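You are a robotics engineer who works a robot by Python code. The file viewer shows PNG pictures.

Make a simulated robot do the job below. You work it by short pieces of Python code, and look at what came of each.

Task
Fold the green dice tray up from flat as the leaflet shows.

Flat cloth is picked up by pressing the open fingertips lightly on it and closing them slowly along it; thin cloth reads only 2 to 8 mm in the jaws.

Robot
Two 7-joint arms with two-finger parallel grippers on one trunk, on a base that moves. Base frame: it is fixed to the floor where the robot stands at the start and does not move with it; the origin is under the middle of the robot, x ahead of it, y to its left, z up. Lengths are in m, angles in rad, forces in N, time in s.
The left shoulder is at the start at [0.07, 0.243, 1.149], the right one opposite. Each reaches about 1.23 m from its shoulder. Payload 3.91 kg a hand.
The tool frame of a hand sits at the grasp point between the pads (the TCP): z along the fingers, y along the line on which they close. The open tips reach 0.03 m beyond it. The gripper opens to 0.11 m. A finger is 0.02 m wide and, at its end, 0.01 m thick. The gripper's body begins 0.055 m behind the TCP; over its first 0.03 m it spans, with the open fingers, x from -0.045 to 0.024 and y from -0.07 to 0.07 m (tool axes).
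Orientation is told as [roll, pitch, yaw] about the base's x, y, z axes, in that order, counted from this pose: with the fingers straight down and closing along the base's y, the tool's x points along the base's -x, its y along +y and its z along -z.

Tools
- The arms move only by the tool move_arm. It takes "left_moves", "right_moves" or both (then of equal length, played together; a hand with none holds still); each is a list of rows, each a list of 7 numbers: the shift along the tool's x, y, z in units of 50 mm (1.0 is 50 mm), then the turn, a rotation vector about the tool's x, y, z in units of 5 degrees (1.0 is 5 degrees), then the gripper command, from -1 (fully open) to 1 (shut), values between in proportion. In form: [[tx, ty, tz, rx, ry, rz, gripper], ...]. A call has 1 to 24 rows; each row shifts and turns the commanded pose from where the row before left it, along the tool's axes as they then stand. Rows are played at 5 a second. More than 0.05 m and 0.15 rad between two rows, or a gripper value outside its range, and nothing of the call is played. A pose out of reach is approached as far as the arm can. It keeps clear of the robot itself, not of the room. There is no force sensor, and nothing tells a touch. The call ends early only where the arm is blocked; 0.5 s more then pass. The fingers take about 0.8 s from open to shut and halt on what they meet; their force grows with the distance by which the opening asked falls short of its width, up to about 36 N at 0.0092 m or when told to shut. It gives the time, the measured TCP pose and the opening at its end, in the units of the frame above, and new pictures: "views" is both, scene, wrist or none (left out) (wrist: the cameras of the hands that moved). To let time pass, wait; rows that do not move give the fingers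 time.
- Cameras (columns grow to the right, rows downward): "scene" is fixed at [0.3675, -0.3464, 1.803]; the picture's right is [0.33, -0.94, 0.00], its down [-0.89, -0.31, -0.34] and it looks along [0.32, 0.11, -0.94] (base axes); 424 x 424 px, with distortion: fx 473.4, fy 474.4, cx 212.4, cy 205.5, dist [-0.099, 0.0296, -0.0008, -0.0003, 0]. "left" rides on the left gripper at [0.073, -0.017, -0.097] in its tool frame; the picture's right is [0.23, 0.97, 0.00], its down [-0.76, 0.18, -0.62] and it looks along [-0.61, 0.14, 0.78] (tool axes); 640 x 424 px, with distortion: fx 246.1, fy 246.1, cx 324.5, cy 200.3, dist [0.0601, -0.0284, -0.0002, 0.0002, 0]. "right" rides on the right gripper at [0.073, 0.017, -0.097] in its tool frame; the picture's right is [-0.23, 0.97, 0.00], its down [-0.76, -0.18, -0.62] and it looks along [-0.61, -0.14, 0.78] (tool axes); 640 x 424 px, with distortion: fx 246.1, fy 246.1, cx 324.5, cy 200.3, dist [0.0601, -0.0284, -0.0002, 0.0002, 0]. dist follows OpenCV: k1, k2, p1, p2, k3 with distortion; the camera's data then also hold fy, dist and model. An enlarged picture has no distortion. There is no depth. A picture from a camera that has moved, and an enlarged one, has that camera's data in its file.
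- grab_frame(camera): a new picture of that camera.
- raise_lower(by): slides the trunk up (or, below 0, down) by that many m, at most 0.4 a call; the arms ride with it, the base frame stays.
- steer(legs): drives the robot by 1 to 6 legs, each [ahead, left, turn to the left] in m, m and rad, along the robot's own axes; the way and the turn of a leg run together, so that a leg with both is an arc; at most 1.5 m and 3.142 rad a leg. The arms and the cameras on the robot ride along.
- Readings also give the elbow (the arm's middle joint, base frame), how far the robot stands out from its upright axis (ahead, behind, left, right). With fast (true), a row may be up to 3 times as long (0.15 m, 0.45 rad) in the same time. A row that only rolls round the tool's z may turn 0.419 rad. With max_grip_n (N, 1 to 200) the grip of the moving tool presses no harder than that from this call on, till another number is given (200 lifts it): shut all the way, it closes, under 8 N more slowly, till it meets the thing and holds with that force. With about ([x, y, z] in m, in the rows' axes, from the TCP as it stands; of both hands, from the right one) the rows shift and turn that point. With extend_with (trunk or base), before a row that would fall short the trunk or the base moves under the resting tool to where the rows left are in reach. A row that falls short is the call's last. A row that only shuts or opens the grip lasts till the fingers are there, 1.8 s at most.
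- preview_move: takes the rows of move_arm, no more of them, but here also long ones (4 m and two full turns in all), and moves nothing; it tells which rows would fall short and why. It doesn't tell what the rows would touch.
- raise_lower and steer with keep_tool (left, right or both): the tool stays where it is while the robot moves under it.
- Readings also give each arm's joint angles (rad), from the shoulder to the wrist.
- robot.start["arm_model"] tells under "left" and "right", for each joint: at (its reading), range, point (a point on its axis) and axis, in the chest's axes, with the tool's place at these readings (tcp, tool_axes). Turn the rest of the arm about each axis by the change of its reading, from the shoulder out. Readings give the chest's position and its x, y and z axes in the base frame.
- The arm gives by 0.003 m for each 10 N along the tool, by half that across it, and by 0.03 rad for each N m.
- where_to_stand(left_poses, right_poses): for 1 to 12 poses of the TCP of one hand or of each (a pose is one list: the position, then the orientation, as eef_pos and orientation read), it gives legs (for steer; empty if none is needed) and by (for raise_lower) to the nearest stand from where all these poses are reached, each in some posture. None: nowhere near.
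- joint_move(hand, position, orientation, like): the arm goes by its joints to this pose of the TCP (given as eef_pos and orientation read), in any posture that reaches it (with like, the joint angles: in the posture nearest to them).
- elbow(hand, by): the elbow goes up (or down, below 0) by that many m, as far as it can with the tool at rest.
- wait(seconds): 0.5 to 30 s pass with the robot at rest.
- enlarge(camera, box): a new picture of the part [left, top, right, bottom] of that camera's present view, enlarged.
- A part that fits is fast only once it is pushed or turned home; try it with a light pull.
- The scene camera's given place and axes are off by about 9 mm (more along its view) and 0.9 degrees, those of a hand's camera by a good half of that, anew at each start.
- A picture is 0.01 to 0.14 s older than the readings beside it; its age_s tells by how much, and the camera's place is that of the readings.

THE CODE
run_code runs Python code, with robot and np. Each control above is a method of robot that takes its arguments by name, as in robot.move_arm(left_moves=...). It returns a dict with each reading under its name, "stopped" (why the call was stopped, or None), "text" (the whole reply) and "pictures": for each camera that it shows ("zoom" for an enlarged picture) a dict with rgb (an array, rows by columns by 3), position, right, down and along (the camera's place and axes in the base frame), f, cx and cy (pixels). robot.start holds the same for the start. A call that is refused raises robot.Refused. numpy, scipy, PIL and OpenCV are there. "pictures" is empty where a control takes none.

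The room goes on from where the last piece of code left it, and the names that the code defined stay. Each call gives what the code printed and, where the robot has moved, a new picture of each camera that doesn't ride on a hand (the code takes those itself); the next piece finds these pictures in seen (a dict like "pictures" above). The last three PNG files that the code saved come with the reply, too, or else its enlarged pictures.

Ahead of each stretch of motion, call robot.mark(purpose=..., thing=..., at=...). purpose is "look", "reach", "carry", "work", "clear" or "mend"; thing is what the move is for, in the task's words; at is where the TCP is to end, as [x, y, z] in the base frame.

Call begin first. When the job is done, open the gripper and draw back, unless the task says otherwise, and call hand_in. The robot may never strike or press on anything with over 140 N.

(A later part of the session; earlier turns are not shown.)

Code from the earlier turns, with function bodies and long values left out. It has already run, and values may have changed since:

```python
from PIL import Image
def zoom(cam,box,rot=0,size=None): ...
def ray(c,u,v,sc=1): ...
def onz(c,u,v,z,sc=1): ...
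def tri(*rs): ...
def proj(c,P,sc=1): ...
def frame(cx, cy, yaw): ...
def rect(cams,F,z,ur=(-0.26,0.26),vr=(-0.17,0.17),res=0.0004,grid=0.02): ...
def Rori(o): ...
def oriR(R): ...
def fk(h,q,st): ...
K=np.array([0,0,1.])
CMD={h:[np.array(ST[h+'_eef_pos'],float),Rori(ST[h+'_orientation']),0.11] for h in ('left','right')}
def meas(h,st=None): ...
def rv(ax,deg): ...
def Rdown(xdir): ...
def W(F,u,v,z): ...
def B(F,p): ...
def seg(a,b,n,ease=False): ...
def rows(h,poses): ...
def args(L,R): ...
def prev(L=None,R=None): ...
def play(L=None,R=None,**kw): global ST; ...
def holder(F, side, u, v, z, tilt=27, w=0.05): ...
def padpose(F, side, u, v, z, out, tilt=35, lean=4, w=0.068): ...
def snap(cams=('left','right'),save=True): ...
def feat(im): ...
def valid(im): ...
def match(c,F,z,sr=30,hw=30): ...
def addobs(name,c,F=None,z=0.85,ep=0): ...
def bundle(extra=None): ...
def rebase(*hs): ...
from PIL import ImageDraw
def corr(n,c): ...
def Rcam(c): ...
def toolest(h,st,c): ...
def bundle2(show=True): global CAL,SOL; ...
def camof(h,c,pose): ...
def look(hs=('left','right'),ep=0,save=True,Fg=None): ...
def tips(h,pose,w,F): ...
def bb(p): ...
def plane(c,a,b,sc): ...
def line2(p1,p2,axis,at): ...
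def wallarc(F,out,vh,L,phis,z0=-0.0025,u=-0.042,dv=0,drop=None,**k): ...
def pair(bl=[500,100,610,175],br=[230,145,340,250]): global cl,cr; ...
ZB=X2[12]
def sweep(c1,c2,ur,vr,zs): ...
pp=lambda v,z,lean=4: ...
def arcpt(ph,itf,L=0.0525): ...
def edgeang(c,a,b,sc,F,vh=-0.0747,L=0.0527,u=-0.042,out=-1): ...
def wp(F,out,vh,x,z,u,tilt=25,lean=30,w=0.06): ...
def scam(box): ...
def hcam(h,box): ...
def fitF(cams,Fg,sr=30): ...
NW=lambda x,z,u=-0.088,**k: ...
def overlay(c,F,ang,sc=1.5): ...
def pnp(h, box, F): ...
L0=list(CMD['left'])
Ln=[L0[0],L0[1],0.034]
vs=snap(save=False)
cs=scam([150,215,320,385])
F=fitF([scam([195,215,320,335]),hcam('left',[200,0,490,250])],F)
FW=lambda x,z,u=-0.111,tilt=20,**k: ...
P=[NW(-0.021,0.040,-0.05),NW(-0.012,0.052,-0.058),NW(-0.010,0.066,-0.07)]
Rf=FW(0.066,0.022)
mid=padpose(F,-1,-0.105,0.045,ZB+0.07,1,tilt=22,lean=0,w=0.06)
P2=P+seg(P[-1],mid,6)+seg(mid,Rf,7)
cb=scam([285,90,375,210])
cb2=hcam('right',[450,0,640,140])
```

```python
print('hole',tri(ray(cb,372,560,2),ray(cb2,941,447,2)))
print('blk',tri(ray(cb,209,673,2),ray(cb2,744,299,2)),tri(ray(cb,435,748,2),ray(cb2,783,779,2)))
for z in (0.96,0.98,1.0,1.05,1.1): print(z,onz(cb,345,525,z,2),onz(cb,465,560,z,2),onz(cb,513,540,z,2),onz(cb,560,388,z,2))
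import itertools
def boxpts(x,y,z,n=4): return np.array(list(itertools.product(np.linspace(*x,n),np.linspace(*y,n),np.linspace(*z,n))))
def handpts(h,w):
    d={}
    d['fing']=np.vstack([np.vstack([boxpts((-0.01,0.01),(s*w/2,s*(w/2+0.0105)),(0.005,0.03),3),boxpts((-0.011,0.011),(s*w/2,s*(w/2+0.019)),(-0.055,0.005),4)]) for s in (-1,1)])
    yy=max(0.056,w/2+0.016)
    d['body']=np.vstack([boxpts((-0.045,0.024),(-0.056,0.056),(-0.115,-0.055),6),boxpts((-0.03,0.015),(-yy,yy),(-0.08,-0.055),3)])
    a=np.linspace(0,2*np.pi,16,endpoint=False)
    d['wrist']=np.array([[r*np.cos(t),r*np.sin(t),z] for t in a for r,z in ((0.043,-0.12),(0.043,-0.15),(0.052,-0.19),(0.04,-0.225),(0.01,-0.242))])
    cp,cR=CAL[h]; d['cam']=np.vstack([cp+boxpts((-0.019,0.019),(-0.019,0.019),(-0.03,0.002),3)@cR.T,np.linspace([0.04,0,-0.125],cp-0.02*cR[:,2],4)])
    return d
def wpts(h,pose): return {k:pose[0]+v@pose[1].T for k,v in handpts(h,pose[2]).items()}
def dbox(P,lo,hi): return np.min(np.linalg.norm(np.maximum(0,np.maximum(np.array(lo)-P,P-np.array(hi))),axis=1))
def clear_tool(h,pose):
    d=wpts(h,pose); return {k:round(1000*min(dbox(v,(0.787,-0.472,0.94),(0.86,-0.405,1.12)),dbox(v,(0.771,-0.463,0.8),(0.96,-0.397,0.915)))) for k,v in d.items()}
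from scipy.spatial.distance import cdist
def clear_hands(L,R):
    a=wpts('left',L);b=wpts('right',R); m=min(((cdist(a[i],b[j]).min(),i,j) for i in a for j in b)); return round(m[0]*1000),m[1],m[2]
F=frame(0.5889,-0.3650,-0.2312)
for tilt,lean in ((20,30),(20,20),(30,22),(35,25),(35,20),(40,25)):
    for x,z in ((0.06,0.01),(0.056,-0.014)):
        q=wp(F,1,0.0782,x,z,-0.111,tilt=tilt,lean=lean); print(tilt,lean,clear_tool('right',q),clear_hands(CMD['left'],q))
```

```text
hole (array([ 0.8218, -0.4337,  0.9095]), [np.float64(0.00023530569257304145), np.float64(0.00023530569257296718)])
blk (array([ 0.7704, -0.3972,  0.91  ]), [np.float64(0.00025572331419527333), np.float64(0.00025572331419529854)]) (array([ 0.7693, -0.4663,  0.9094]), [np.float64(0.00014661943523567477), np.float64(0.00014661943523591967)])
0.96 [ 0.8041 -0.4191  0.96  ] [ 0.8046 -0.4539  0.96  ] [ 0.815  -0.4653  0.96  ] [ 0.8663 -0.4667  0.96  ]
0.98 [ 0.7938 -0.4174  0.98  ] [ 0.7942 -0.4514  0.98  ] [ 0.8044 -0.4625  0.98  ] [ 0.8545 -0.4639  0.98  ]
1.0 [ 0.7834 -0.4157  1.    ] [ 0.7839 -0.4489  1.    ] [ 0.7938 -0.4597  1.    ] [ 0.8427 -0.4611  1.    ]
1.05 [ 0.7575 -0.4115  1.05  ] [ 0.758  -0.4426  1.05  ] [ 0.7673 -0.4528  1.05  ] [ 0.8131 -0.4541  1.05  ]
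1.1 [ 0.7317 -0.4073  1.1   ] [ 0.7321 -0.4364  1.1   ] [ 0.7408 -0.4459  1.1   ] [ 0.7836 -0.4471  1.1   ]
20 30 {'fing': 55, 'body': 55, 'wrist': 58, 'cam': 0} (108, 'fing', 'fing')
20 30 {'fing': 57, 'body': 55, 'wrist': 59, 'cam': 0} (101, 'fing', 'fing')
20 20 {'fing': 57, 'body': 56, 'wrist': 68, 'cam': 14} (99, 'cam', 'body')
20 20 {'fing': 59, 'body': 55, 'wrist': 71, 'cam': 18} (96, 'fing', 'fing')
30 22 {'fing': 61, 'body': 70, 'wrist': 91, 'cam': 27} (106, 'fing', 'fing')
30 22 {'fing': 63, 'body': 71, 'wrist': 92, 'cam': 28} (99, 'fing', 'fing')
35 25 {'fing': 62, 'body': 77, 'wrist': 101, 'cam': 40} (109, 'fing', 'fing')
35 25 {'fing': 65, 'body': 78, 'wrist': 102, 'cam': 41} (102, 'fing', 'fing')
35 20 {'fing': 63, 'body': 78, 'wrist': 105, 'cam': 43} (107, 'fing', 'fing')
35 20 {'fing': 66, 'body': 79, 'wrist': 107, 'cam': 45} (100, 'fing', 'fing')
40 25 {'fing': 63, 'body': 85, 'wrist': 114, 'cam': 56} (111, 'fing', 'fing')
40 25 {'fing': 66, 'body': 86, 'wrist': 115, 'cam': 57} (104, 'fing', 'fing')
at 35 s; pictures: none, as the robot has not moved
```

```python
FW=lambda x,z,u=-0.110,tilt=35,lean=28,**k: wp(F,1,0.0782,x,z,u,tilt=tilt,lean=lean,**k)
Rf=FW(0.061,0.004)
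mid=padpose(F,-1,-0.105,0.045,ZB+0.07,1,tilt=33,lean=0,w=0.06)
P2=P+seg(P[-1],mid,6)+seg(mid,FW(0.058,0.022),6)+[FW(0.061,0.011),Rf]
fold=[FW(0.058,-0.011),FW(0.051,-0.013),FW(0.0455,-0.013),FW(0.0452,-0.005),FW(0.0435,0.005,-0.108),FW(0.0375,0.017,-0.102),FW(0.028,0.027,-0.094),FW(0.020,0.033,-0.085),FW(0.011,0.038,-0.075),FW(0.001,0.041,-0.065),FW(-0.009,0.0405,-0.056),FW(-0.018,0.0375,-0.05),FW(-0.025,0.0335,-0.047),FW(-0.0295,0.030,-0.047)]
print([min(clear_tool('right',q).values()) for q in P2+fold]); print([clear_hands(CMD['left'],q)[0] for q in P2+fold])
prev(None,P2+fold[::2])
robot.mark(purpose='reach',thing='green dice tray: far long wall',at=[float(x) for x in Rf[0]])
play(None,P2)
cs=scam([150,215,320,385]); F=fitF([scam([195,215,320,335]),hcam('left',[200,0,490,250])],F)
overlay(cs,F,[(-1,-0.0745,(70,80,90,100))],2).save('b.png')
vs=snap(save=False); Image.fromarray(np.vstack([vs['left']['rgb'],vs['right']['rgb']])).save('c.png')
```

```text
[186, 197, 203, 194, 184, 175, 166, 157, 147, 129, 112, 85, 61, 43, 38, 37, 37, 38, 39, 41, 41, 39, 35, 33, 34, 39, 47, 54, 62, 68, 72]
[29, 31, 33, 39, 49, 59, 61, 63, 68, 70, 74, 85, 92, 98, 107, 111, 109, 105, 101, 99, 101, 100, 96, 82, 70, 59, 48, 41, 38, 36, 36]
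every row is in reach
t 39.2 stopped None
left meas [ 0.5875 -0.3511  0.8738] err mm [0.6477 0.3088 6.5589] rot deg [-0.3067  0.1322 -0.1475] w 0.0342 q [1.166, 0.058, -1.613, 1.611, -1.854, 1.061, -0.291]
right meas [ 0.6854 -0.5103  0.8889] err mm [ 0.2082 -0.3629  1.638 ] rot deg [ 0.0995 -0.1615 -0.0165] w 0.0603 q [0.752, 1.18, -0.986, 1.522, -1.089, 1.473, -1.025]
n 12 fit [ 0.5891 -0.3652 -0.2338] -13.395935050724816 rms mm 0.4403642283202519
at 39 s; pictures: scene, b.png, c.png
```

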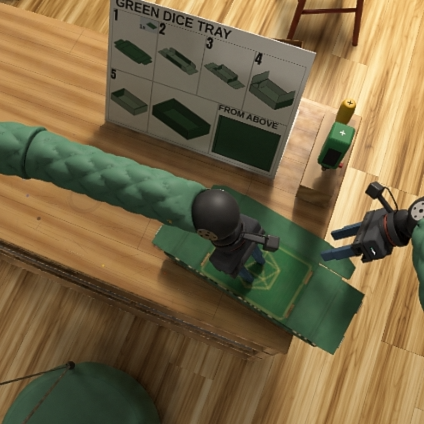

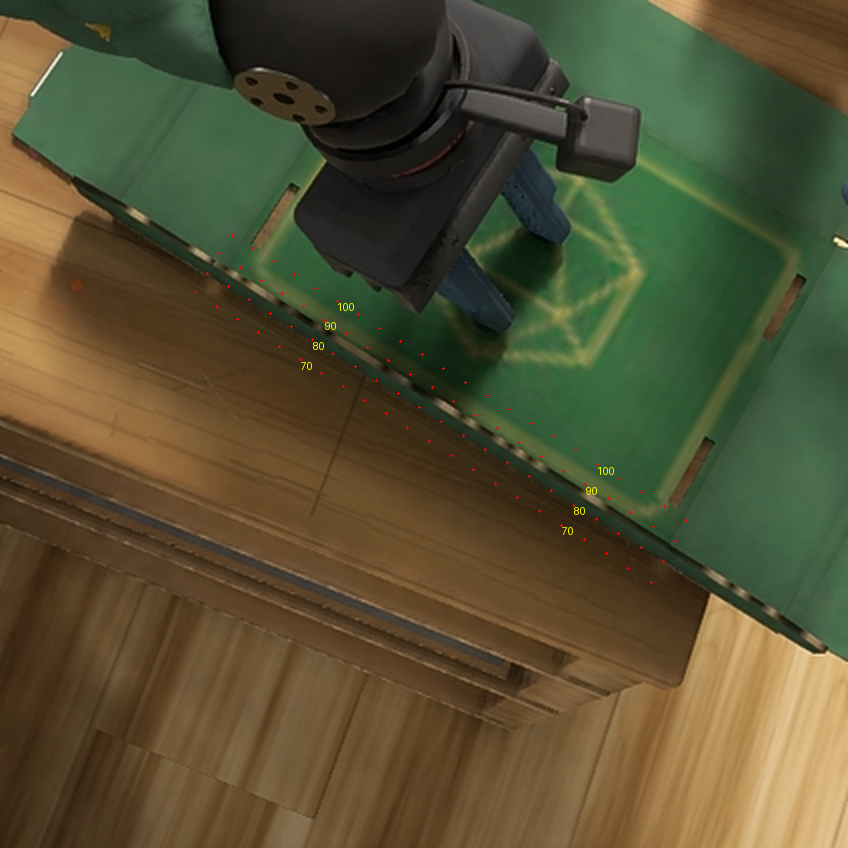

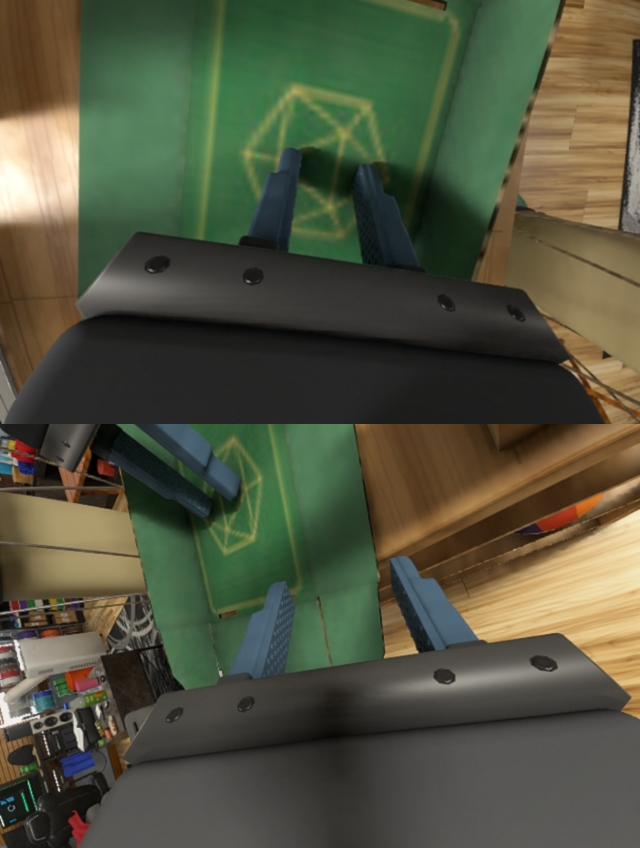

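```python
cs=scam([295,225,365,295]); Image.fromarray(cs['rgb']).resize((848,848)).save('a.png')
TR=pnp('right',[170,0,330,200],F); print(tips('right',TR,0.06,F))
c=camof('right',zoom('right',[340,95,450,205])[1],TR); Image.fromarray(c['rgb']).resize((1280,844)).save('b.png')
rect([cs],F,ZB,(-0.16,-0.06),(0.08,0.18),0.00015,0.01).save('c.png')
```

```text
right 6 [ 0.3431 -0.5865 -0.3032 -0.9791  0.2833 -0.6995]
[[-110.4557   86.5796   33.5069]
 [-110.3457  139.6133    5.4461]
 [ -94.5645   91.7581   43.3564]
 [ -94.4545  144.7919   15.2956]]
at 39 s; pictures: a.png, b.png, c.png
```

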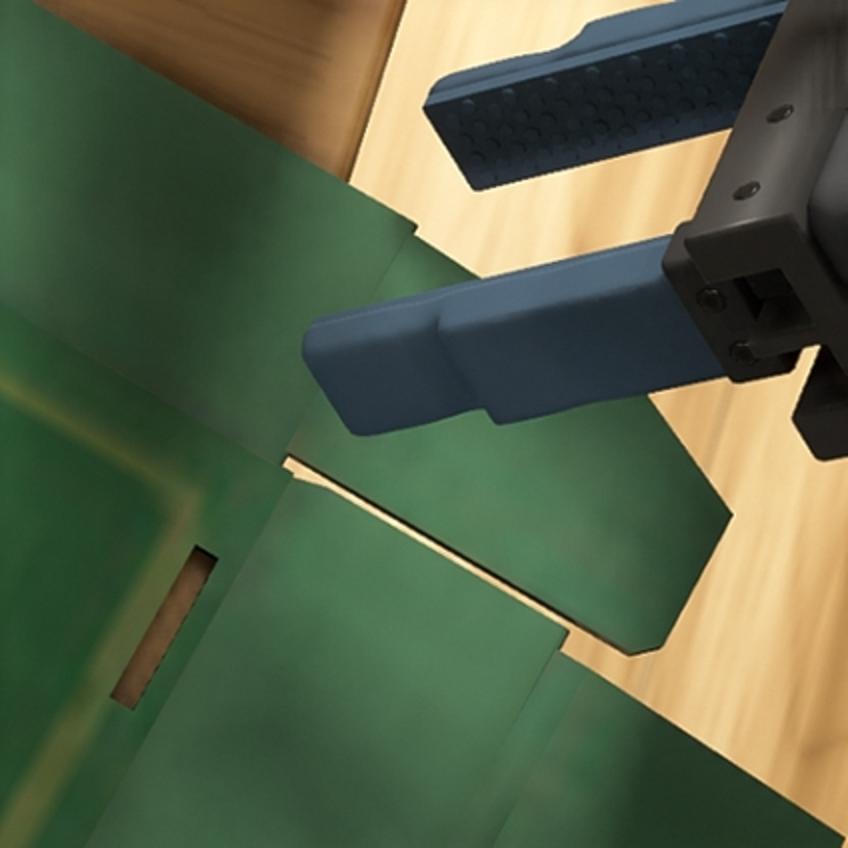

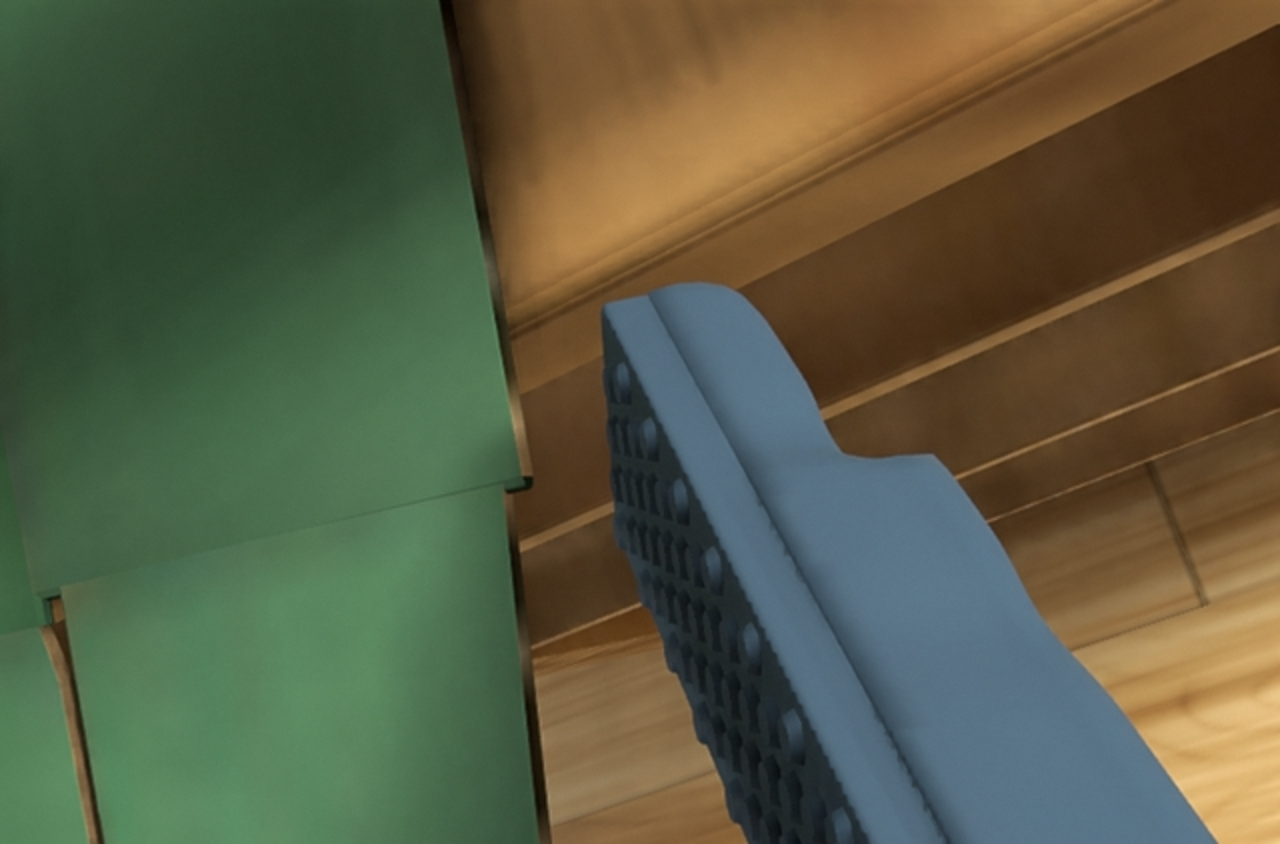

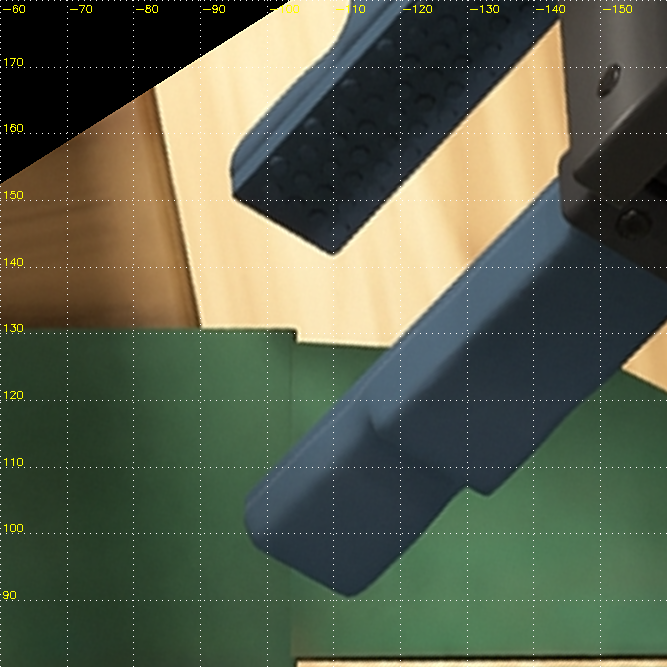

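```python
FW=lambda x,z,u=-0.109,tilt=35,lean=28,**k: wp(F,1,0.0782,x,z-0.001,u,tilt=tilt,lean=lean,**k)
fold=[FW(0.059,-0.005),FW(0.056,-0.012),FW(0.051,-0.013),FW(0.0455,-0.013),FW(0.0452,-0.005),FW(0.0435,0.005,-0.107),FW(0.0375,0.017,-0.101),FW(0.028,0.027,-0.092),FW(0.020,0.033,-0.082)]
robot.mark(purpose='work',thing='green dice tray: fold up the far long wall',at=[float(x) for x in fold[-1][0]])
play(None,fold)
F=fitF([scam([195,215,320,335]),hcam('left',[200,0,490,250])],F)
vs=snap(save=False); Image.fromarray(np.vstack([vs['left']['rgb'],vs['right']['rgb']])).save('c.png')
```

```text
t 41.4 stopped None
left meas [ 0.5871 -0.3512  0.8738] err mm [0.2477 0.2088 6.5589] rot deg [-0.5114  0.0279 -0.1835] w 0.0342 q [1.166, 0.058, -1.613, 1.611, -1.852, 1.059, -0.295]
right meas [ 0.6503 -0.4741  0.9167] err mm [-1.333  -0.4556  1.438 ] rot deg [-0.1774 -0.2819 -0.4134] w 0.0607 q [0.726, 1.243, -0.969, 1.686, -1.079, 1.407, -0.923]
n 10 fit [ 0.5889 -0.3654 -0.2398] -13.740165825243665 rms mm 0.4951126195523866
at 41 s; pictures: scene, c.png
```

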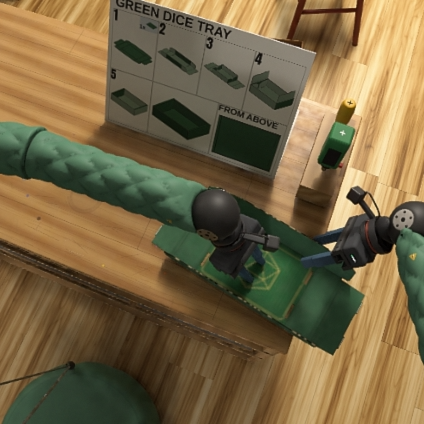

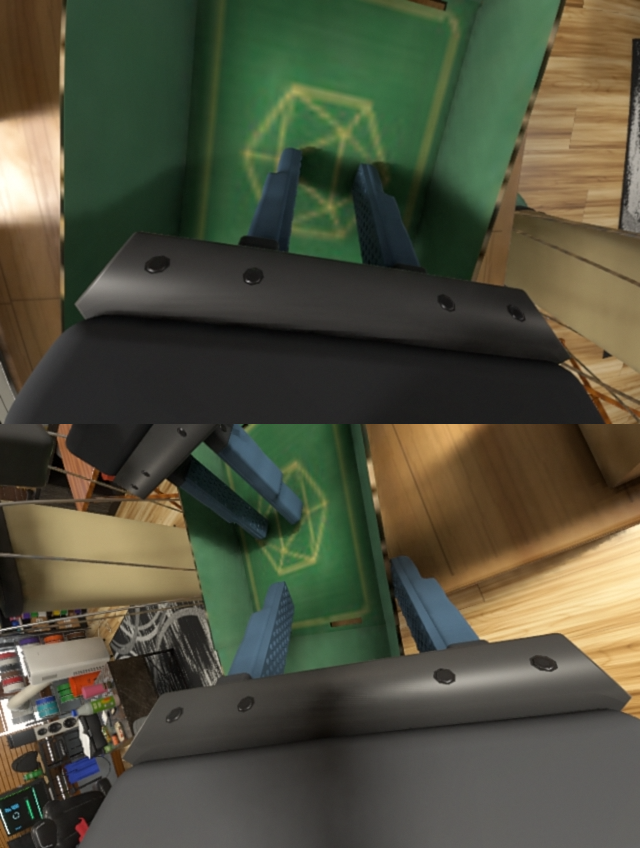

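```python
fold=[FW(0.011,0.038,-0.072),FW(0.001,0.041,-0.063),FW(-0.009,0.0405,-0.055),FW(-0.018,0.0375,-0.05),FW(-0.025,0.0335,-0.047),FW(-0.0292,0.0305,-0.047),FW(-0.0292,0.0305,-0.047)]
robot.mark(purpose='work',thing='green dice tray: over-bend the far long wall',at=[float(x) for x in fold[-1][0]])
play(None,fold)
F=fitF([scam([195,215,320,335]),hcam('left',[200,0,490,250])],F)
overlay(hcam('left',[100,0,420,260]),F,[(1,0.0782,(120,130,140))],1.5).save('a.png')
overlay(scam([170,170,340,340]),F,[(1,0.0782,(120,130,140))],2).save('b.png')
```

```text
t 42.9 stopped None
left meas [ 0.5871 -0.3512  0.8738] err mm [0.2477 0.2088 6.5589] rot deg [-0.5114  0.0279 -0.1835] w 0.0342 q [1.166, 0.058, -1.613, 1.609, -1.85, 1.059, -0.297]
right meas [ 0.6119 -0.4315  0.9158] err mm [ 0.6495 -2.934   3.038 ] rot deg [-0.2591 -0.5216 -0.0426] w 0.0605 q [0.682, 1.278, -0.974, 1.824, -1.096, 1.314, -0.859]
n 7 fit [ 0.589  -0.3656 -0.2404] -13.774769895262748 rms mm 0.4708872147776348
at 43 s; pictures: scene, a.png, b.png
```

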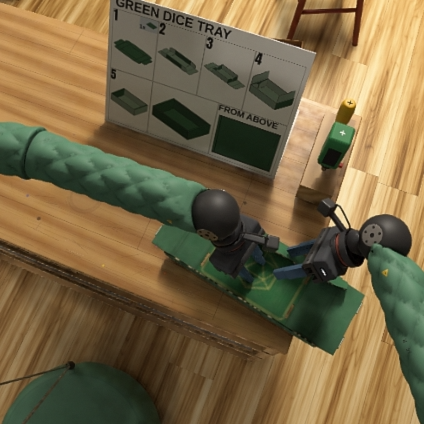

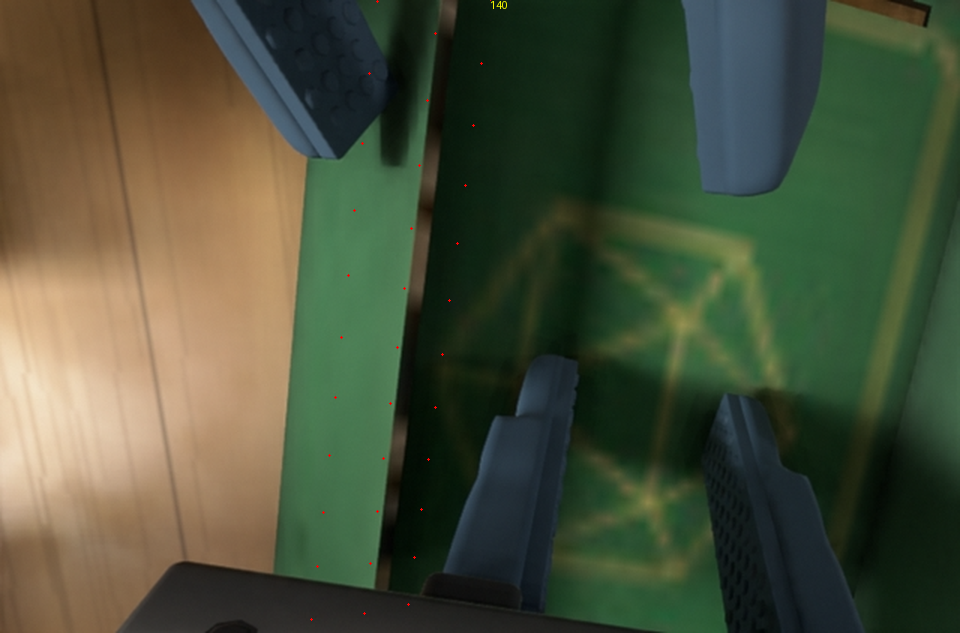

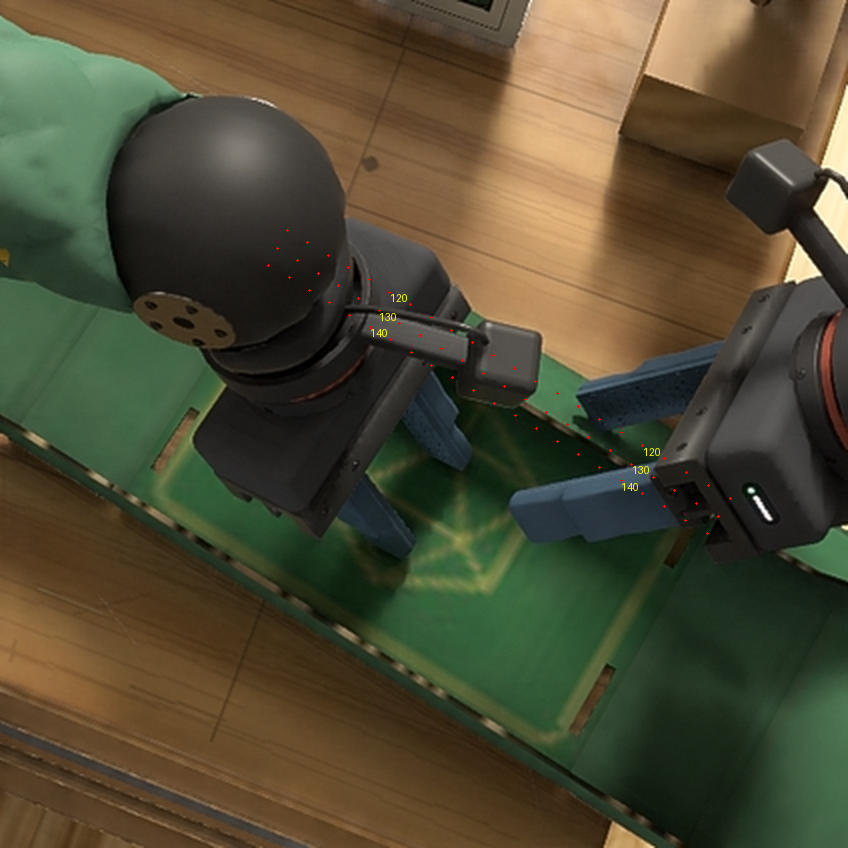

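```python
V0=0.00185; U0=0.0005; HW=0.07635; UE=0.1042
def tipc(F,side,u,v,z,tilt=30,lean=0,w=0.0):
    R=rv(np.cross(K,F[2]),lean)@rv(np.cross(K,side*F[1]),tilt)@Rdown(-side*F[1])
    return [W(F,u,v,ZB+z)-R@np.array([-0.01,0,0.03]),R,w]
TIPB=np.array([[sx*0.0097,sy*y,z] for sx in (-1,1) for sy in (-1,1) for y,z in ((0.0075,0.03),(0.0105,0.025),(0.011,0.008))])
def earpose(F,side,out,psi,r=0.046,z=0.018,tilt=30,gap=0):
    # closed fingertips on the outer face of the ear at (side,out), turned in by psi
    a=np.radians(psi); d=np.cos(a)*side*F[1]-np.sin(a)*out*F[2]; n=np.sin(a)*side*F[1]+np.cos(a)*out*F[2]
    H=W(F,U0+side*UE,V0+out*HW,0)
    q=tipc(F,side,0,0,z,tilt); pts=q[0]+TIPB@q[1].T; c=pts.mean(0)
    s=(pts@n).min()
    shift=n*(H@n+0.0026+gap-s)+d*(H@d+r-c@d)
    return [q[0]+shift,q[1],0.0]
E0=earpose(F,-1,1,0,gap=0.010)
up=earpose(F,-1,1,0,gap=0.012,z=0.058); up[2]=0.004
P=[FW(-0.021,0.040,-0.05),FW(-0.010,0.052,-0.056),FW(-0.002,0.064,-0.066)]
P+=seg(P[-1],up,6)+[earpose(F,-1,1,0,gap=0.013,z=0.04),earpose(F,-1,1,0,gap=0.011,z=0.024),E0]
for q in P: print(tips('right',q[:2],q[2],F)[:2].round(0).tolist(),min(clear_tool('right',q).values()))
ear=[earpose(F,-1,1,a) for a in (5,20,35,50,65,80,95,108,120,128,132,132)]
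print([clear_hands(CMD['left'],q)[0] for q in ear])
prev(None,P+ear)
robot.mark(purpose='reach',thing='green dice tray: far right ear',at=[float(x) for x in E0[0]])
play(None,P)
F=fitF([scam([195,215,320,335]),hcam('left',[200,0,490,250])],F)
overlay(hcam('left',[40,0,620,290]),F,[(1,0.0782,(80,90,100)),(-1,-0.0745,(80,90,100))],2).save('a.png')
overlay(scam([200,190,380,370]),F,[(1,0.0782,(80,90,100))],2).save('b.png')
vs=snap(['right'])
```

```text
[[-50.0, 4.0, 67.0], [-50.0, 57.0, 39.0]] 65
[[-56.0, 15.0, 79.0], [-56.0, 68.0, 51.0]] 56
[[-66.0, 23.0, 91.0], [-66.0, 76.0, 63.0]] 51
[[-80.0, 35.0, 84.0], [-80.0, 82.0, 64.0]] 57
[[-95.0, 48.0, 77.0], [-95.0, 87.0, 63.0]] 64
[[-110.0, 61.0, 71.0], [-110.0, 92.0, 63.0]] 73
[[-124.0, 74.0, 66.0], [-124.0, 97.0, 62.0]] 83
[[-139.0, 88.0, 61.0], [-139.0, 101.0, 60.0]] 95
[[-154.0, 102.0, 58.0], [-154.0, 106.0, 58.0]] 107
[[-154.0, 105.0, 40.0], [-154.0, 105.0, 40.0]] 106
[[-154.0, 103.0, 24.0], [-154.0, 103.0, 24.0]] 107
[[-154.0, 102.0, 18.0], [-154.0, 102.0, 18.0]] 108
[103, 101, 97, 90, 80, 69, 56, 46, 36, 30, 26, 26]
every row is in reach
t 45.6 stopped None
left meas [ 0.5871 -0.3512  0.8738] err mm [0.2477 0.2088 6.5589] rot deg [-0.4006 -0.001  -0.1836] w 0.0342 q [1.166, 0.058, -1.613, 1.609, -1.85, 1.059, -0.297]
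right meas [ 0.6489 -0.5466  0.8936] err mm [-0.79   -1.1357  2.2038] rot deg [ 0.0462  0.0908 -0.217 ] w 0.0 q [0.607, 1.391, -0.934, 1.775, -1.292, 1.031, -1.171]
n 11 fit [ 0.5888 -0.3653 -0.2365] -13.551797944213257 rms mm 0.46936738163968905
at 46 s; pictures: scene, a.png, b.png, right.png
```

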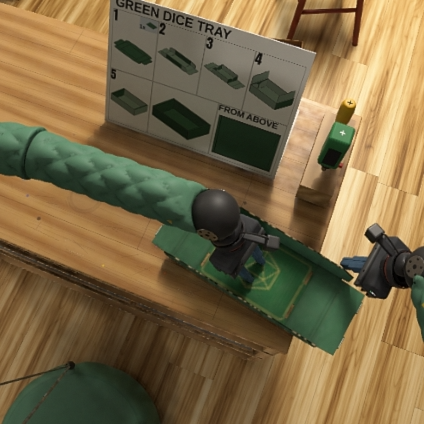

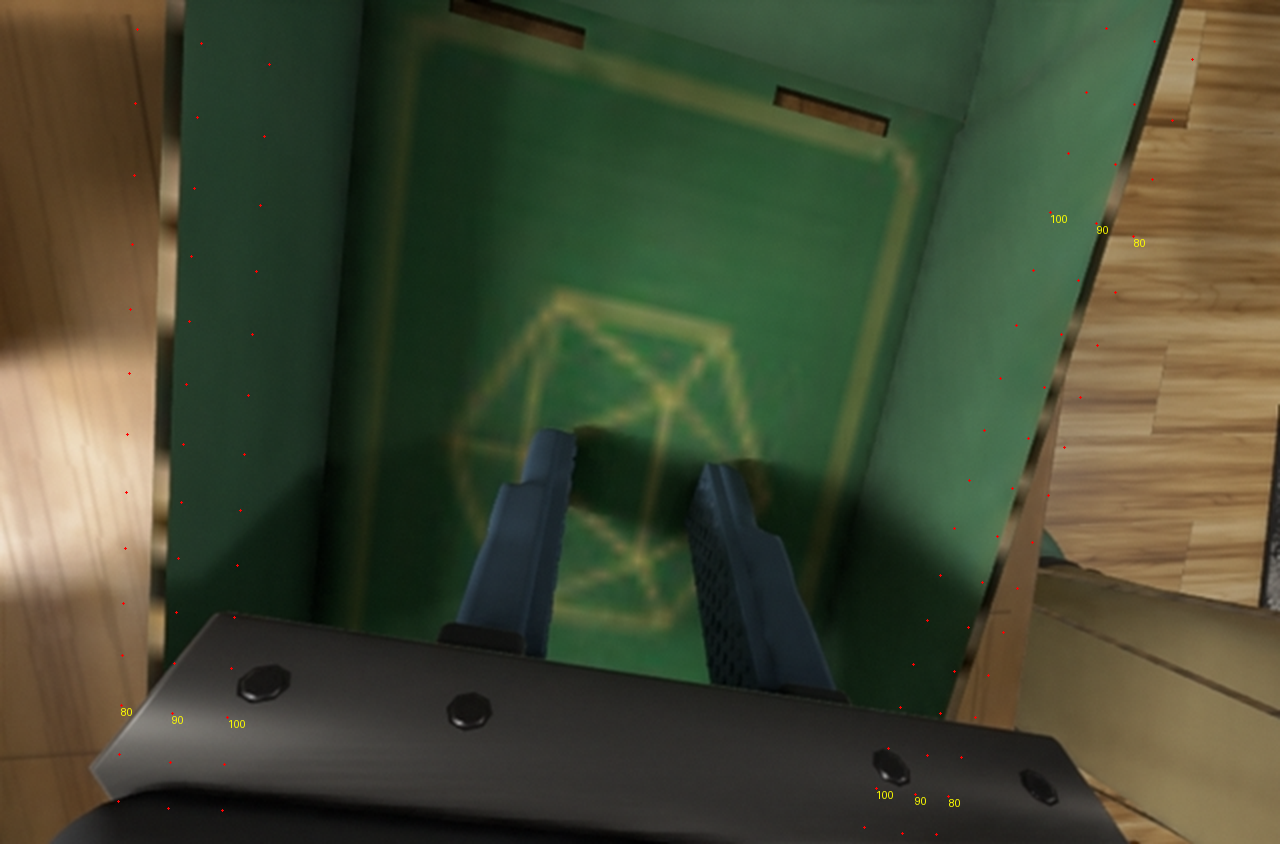

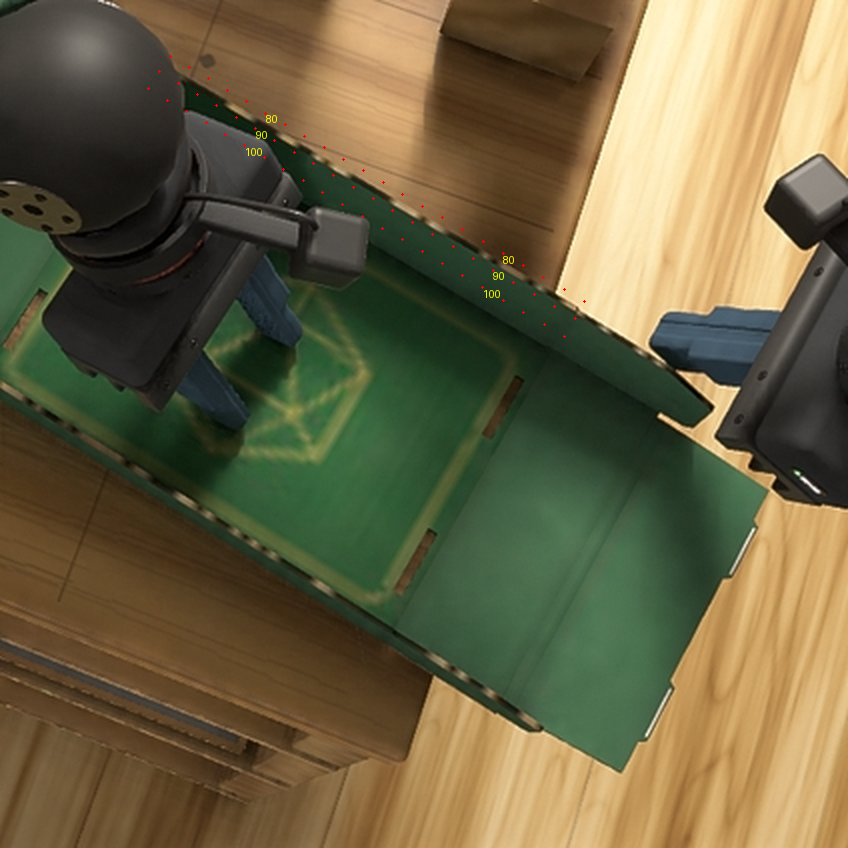

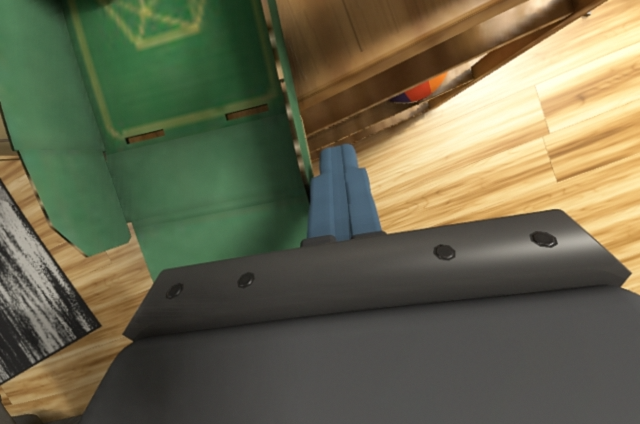

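```python
def earov(c,F,ears,sc=2):
    im=Image.fromarray(c['rgb']); im=im.resize((int(im.width*sc),int(im.height*sc)),Image.LANCZOS); d=ImageDraw.Draw(im)
    for side,out,psis in ears:
        for psi in psis:
            a=np.radians(psi); dd=np.cos(a)*side*F[1]-np.sin(a)*out*F[2]; H=W(F,U0+side*UE,V0+out*HW,ZB)
            q=proj(c,[H+dd*r+K*z for r,z in ((0,0.0505),(0.015,0.0495),(0.03,0.0485),(0.047,0.0475),(0.059,0.041),(0.071,0.0345))],sc)
            for x,y in q: d.ellipse([x-1.5,y-1.5,x+1.5,y+1.5],fill='red')
            d.text(tuple(q[-1]+4),str(psi),fill='yellow')
    return im
ear=[earpose(F,-1,1,a) for a in (5,20,35,50,65,80,95,108,120,128,132,132)]
robot.mark(purpose='work',thing='green dice tray: fold in the far right ear',at=[float(x) for x in ear[-1][0]])
play(None,ear)
earov(scam([250,235,340,325]),F,[(-1,1,(120,130,140))]).save('a.png')
earov(hcam('right',[200,20,520,230]),F,[(-1,1,(120,130,140))],1.5).save('b.png')
P=[earpose(F,-1,1,a,r=r) for a,r in ((120,0.046),(100,0.048),(84,0.052))]+[tipc(F,-1,-0.142,0.012,0.024)]
robot.mark(purpose='clear',thing='green dice tray: far right ear',at=[float(x) for x in P[-1][0]])
play(None,P)
earov(hcam('right',[200,20,520,230]),F,[(-1,1,(80,90,100))],1.5).save('c.png')
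```

```text
t 48.1 stopped None
left meas [ 0.5871 -0.3513  0.8738] err mm [0.2477 0.1088 6.5589] rot deg [-0.5114  0.0279 -0.1835] w 0.0342 q [1.166, 0.058, -1.613, 1.607, -1.85, 1.059, -0.297]
right meas [ 0.5959 -0.4666  0.8919] err mm [-1.8011 -0.1128  0.5038] rot deg [ 0.046   0.0909 -0.44  ] w 0.0 q [0.559, 1.426, -0.951, 1.981, -1.403, 0.929, -0.983]
t 49.4 stopped None
left meas [ 0.5871 -0.3513  0.8738] err mm [0.2477 0.1088 6.5589] rot deg [-0.5114  0.0279 -0.1835] w 0.0342 q [1.166, 0.058, -1.613, 1.606, -1.848, 1.059, -0.298]
right meas [ 0.5648 -0.5119  0.8986] err mm [-0.8764  0.3806  1.2038] rot deg [ 0.0342  0.0427 -0.4687] w 0.0 q [0.51, 1.534, -0.955, 1.986, -1.293, 0.876, -1.108]
at 49 s; pictures: scene, a.png, b.png, c.png
```

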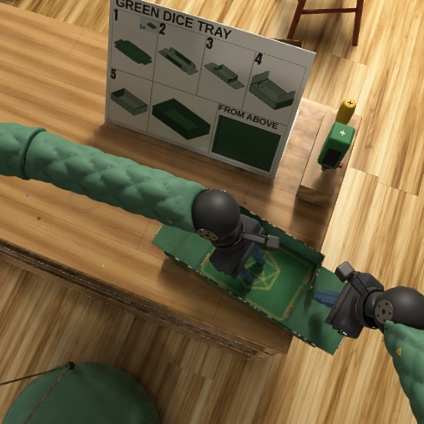

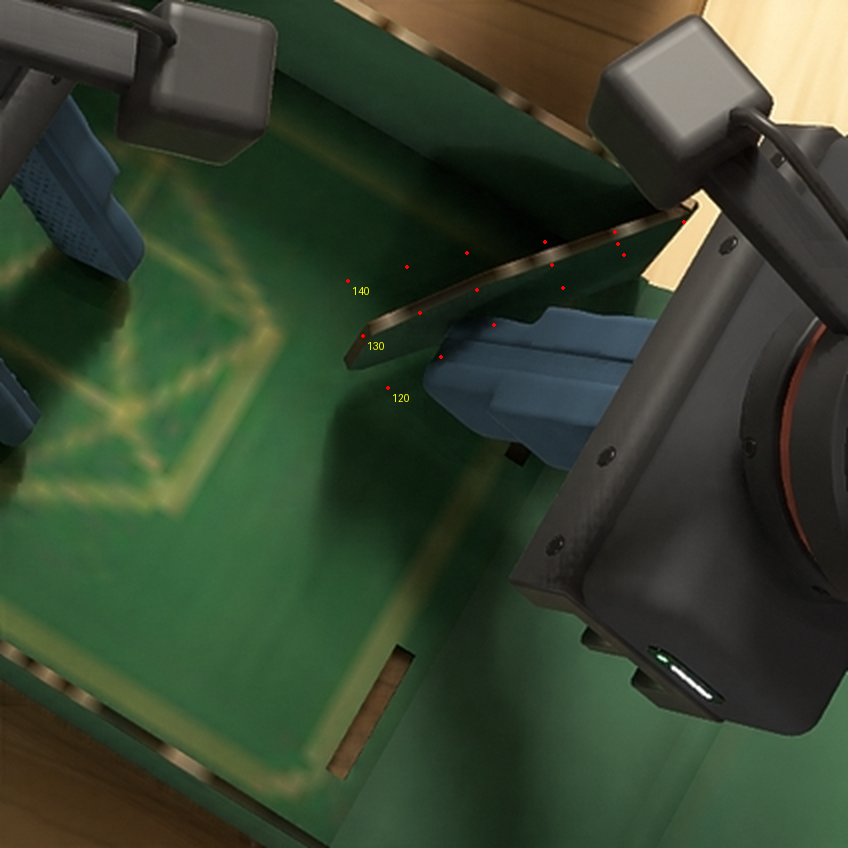

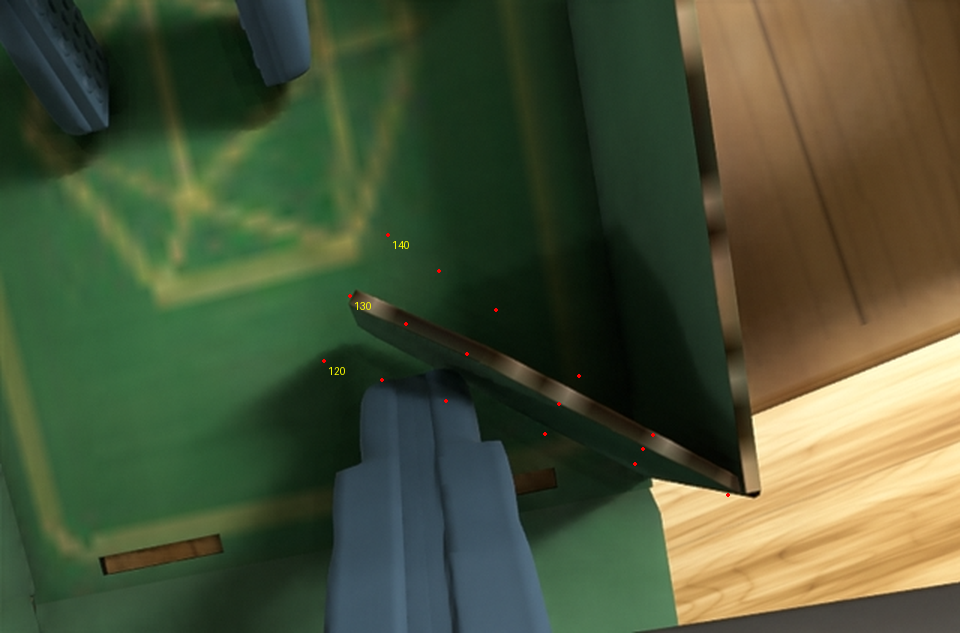

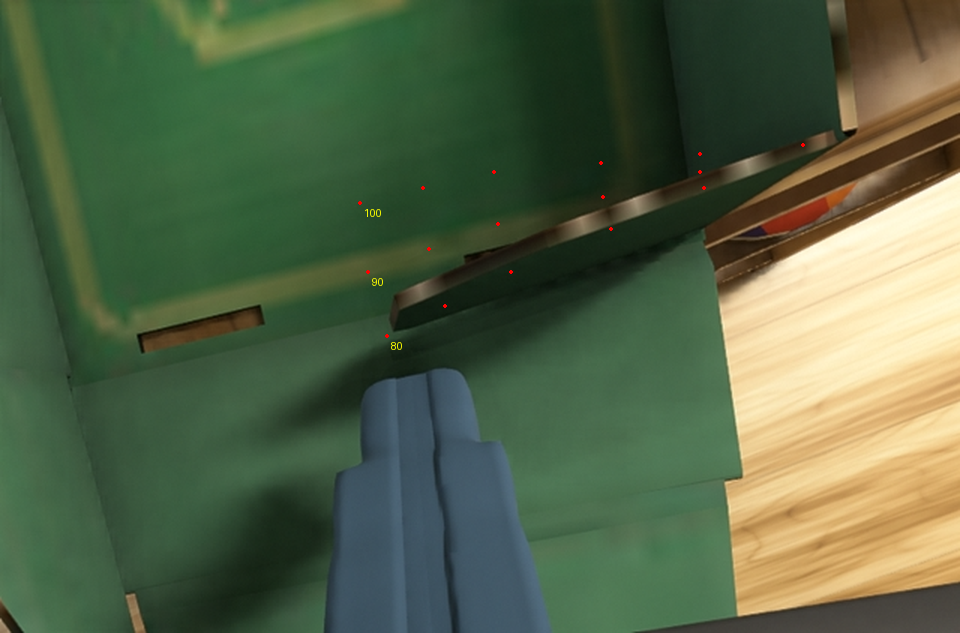

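```python
P=[tipc(F,-1,-0.148,-0.015,0.040),tipc(F,-1,-0.153,-0.045,0.055),tipc(F,-1,-0.155,-0.075,0.060),tipc(F,-1,-0.155,-0.096,0.054),tipc(F,-1,-0.155,-0.103,0.038),earpose(F,-1,-1,0,gap=0.012,z=0.023),earpose(F,-1,-1,0,gap=0.007)]
ear=[earpose(F,-1,-1,a) for a in (8,22,36,50,65,80,95,108,120,129,134.5,134.5)]
print([clear_hands(CMD['left'],q)[0] for q in ear]); prev(None,P+ear)
robot.mark(purpose='work',thing='green dice tray: fold in the near right ear',at=[float(x) for x in ear[-1][0]])
play(None,P+ear)
earov(hcam('right',[130,20,450,230]),F,[(-1,-1,(120,130,140))],1.5).save('b.png')
P=[earpose(F,-1,-1,a,r=r) for a,r in ((122,0.046),(102,0.048),(84,0.052))]+[tipc(F,-1,-0.138,-0.016,0.032)]
robot.mark(purpose='clear',thing='green dice tray: near right ear',at=[float(x) for x in P[-1][0]])
play(None,P)
earov(hcam('right',[180,20,500,230]),F,[(-1,1,(80,90,100)),(-1,-1,(80,90,100))],1.5).save('c.png')
```

```text
[107, 104, 99, 91, 82, 70, 58, 48, 39, 31, 27, 27]
every row is in reach
t 53.5 stopped None
left meas [ 0.5871 -0.3513  0.8738] err mm [0.2477 0.1088 6.5589] rot deg [-0.5114  0.0279 -0.1835] w 0.0342 q [1.168, 0.058, -1.611, 1.607, -1.848, 1.061, -0.297]
right meas [ 0.5378 -0.4513  0.8918] err mm [-0.1722 -1.2302  0.4038] rot deg [-0.1007 -0.0269  0.047 ] w 0.0 q [0.552, 1.522, -1.03, 2.108, -1.422, 0.826, -0.949]
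t 54.8 stopped None
left meas [ 0.5871 -0.3513  0.8737] err mm [0.2477 0.1088 6.4589] rot deg [-0.5114  0.0279 -0.1835] w 0.0342 q [1.168, 0.058, -1.611, 1.607, -1.848, 1.061, -0.297]
right meas [ 0.5385 -0.5032  0.907 ] err mm [-0.8932 -1.3692  1.6038] rot deg [ 0.0223 -0.0054  0.0183] w 0.0 q [0.545, 1.585, -1.014, 2.054, -1.292, 0.838, -1.096]
at 55 s; pictures: scene, b.png, c.png
```

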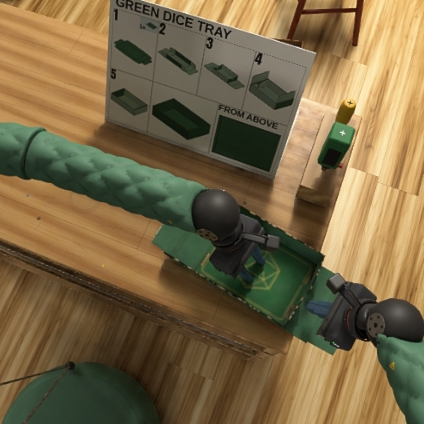

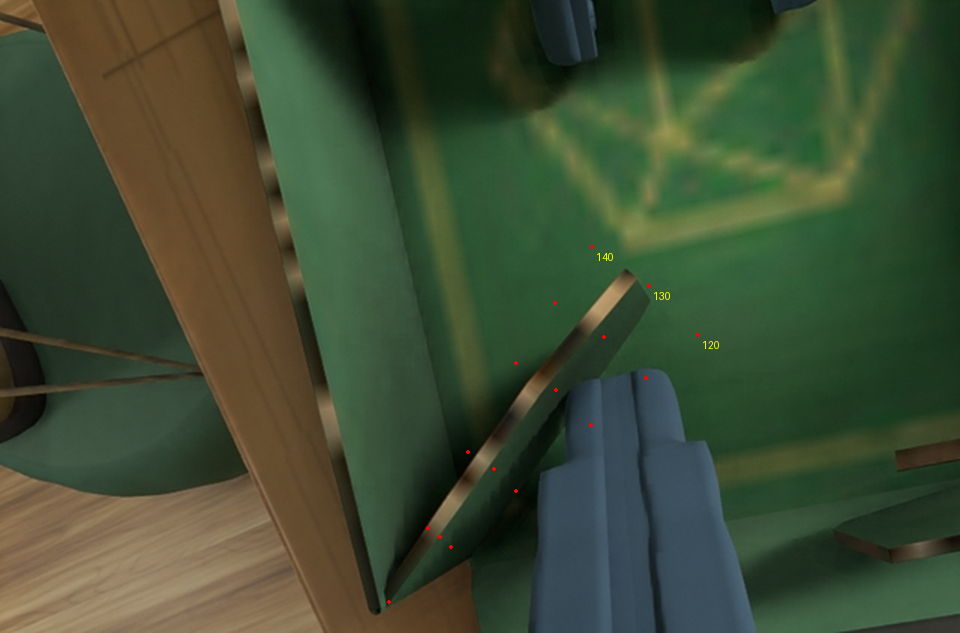

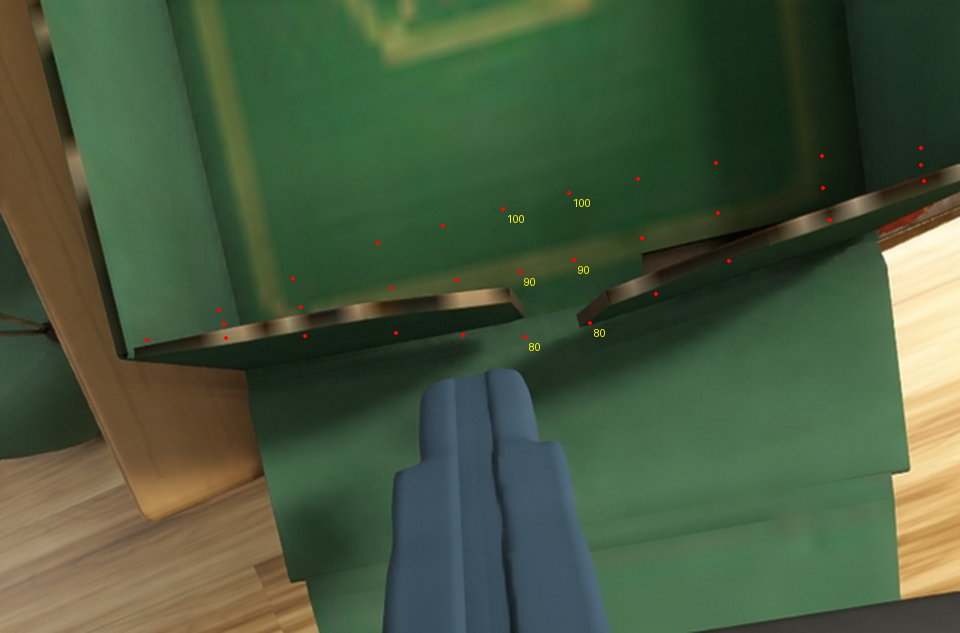

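```python
def hold(F,side,u,z,w=0.05,tilt=27,v=V0): return holder(F,side,u,v,ZB+z,tilt,w)
L0=list(CMD['left']); print(tips('left',L0[:2],L0[2],F))
Lup=[L0[0]+K*0.012,L0[1],L0[2]]
PL=[Lup,tipc(F,1,0.020,0.002,0.030,28,0,0.028),tipc(F,1,0.045,0.015,0.052,29,0,0.018),tipc(F,1,0.078,0.040,0.062,30,0,0.008),tipc(F,1,0.112,0.068,0.064),tipc(F,1,0.140,0.093,0.062),tipc(F,1,0.153,0.104,0.050),earpose(F,1,1,0,gap=0.013,z=0.034),earpose(F,1,1,0,gap=0.012,z=0.022),earpose(F,1,1,0,gap=0.010)]
PL+=[PL[-1]]*2
PR=[tipc(F,-1,-0.137,-0.012,0.045),tipc(F,-1,-0.130,-0.006,0.056),tipc(F,-1,-0.115,-0.002,0.060,29,0,0.005),hold(F,-1,-0.09,0.060,0.018,28),hold(F,-1,-0.062,0.055,0.032),hold(F,-1,-0.036,0.042,0.044),hold(F,-1,-0.018,0.026),hold(F,-1,-0.010,0.012),hold(F,-1,-0.008,0.004),hold(F,-1,-0.008,0.0),hold(F,-1,-0.008,-0.003),hold(F,-1,-0.008,-0.0045)]
print([clear_hands(a,b)[0] for a,b in zip(PL,PR)])
def clear_leaf(h,q):
    P=np.vstack(list(wpts(h,q).values())); P=P[P[:,1]>-0.35]
    return round(1000*np.min((0.797+0.58*(P[:,2]-ZB)-P[:,0])*0.865)) if len(P) else 999
print([clear_leaf('left',q) for q in PL])
ear=[earpose(F,1,1,a) for a in (8,22,36,50,65,80,95,108,120,129,134.5,134.5)]
print([clear_hands(q,PR[-1])[0] for q in ear]); prev(PL+ear,PR)
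robot.mark(purpose='reach',thing='green dice tray: hold the base, far left ear',at=[float(x) for x in PL[-1][0]])
play(PL,PR)
F=fitF([scam([195,215,320,335]),hcam('right',[200,0,520,250])],F)
print(tips('right',pnp('right',[200,0,520,250],F),0.05,F)); print(tips('left',meas('left'),0,F),tips('left',CMD['left'][:2],0,F))
vs=snap(save=False); Image.fromarray(np.vstack([vs['left']['rgb'],vs['right']['rgb']])).save('c.png')
```

```text
[[  7.7642  11.8076  -6.3083]
 [  8.3135 -22.188   -6.3083]
 [ -9.5191  11.5283   2.4991]
 [ -8.9698 -22.4672   2.4991]]
[74, 80, 88, 99, 110, 124, 126, 122, 119, 118, 118, 118]
[154, 157, 152, 128, 99, 71, 53, 44, 39, 38, 38, 38]
[111, 107, 101, 93, 84, 72, 59, 49, 40, 33, 29, 29]
every row is in reach
t 57.2 stopped None
left meas [ 0.7257 -0.2339  0.8916] err mm [ 0.1911 -1.4988  0.2038] rot deg [-0.0372 -0.2974 -0.1303] w 0.0 q [1.183, 0.234, -1.506, 1.524, -1.667, 1.072, -0.606]
right meas [ 0.5883 -0.3779  0.8757] err mm [0.7096 0.1482 6.5145] rot deg [-0.0252 -0.0465  0.2215] w 0.0504 q [0.613, 1.325, -1.018, 2.086, -1.644, 0.96, -0.723]
n 13 fit [ 0.5889 -0.3647 -0.2313] -13.254620783632735 rms mm 0.3171655272723922
right 6 [-0.2294 -0.3229 -0.5894  0.1308  0.1823 -0.9198]
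[[ -8.3186 -23.0403   1.18  ]
 [ -8.5355  26.9592   1.2643]
 [  8.966  -22.9802   9.989 ]
 [  8.7491  27.0193  10.0734]]
[[152.1157 103.3036  18.3503]
 [152.1157 103.3036  18.3503]
 [135.31   103.1278  28.0403]
 [135.31   103.1278  28.0403]] [[153.5137 102.6285  18.15  ]
 [153.5137 102.6285  18.15  ]
 [136.713  102.5414  27.85  ]
 [136.713  102.5414  27.85  ]]
at 57 s; pictures: scene, c.png
```

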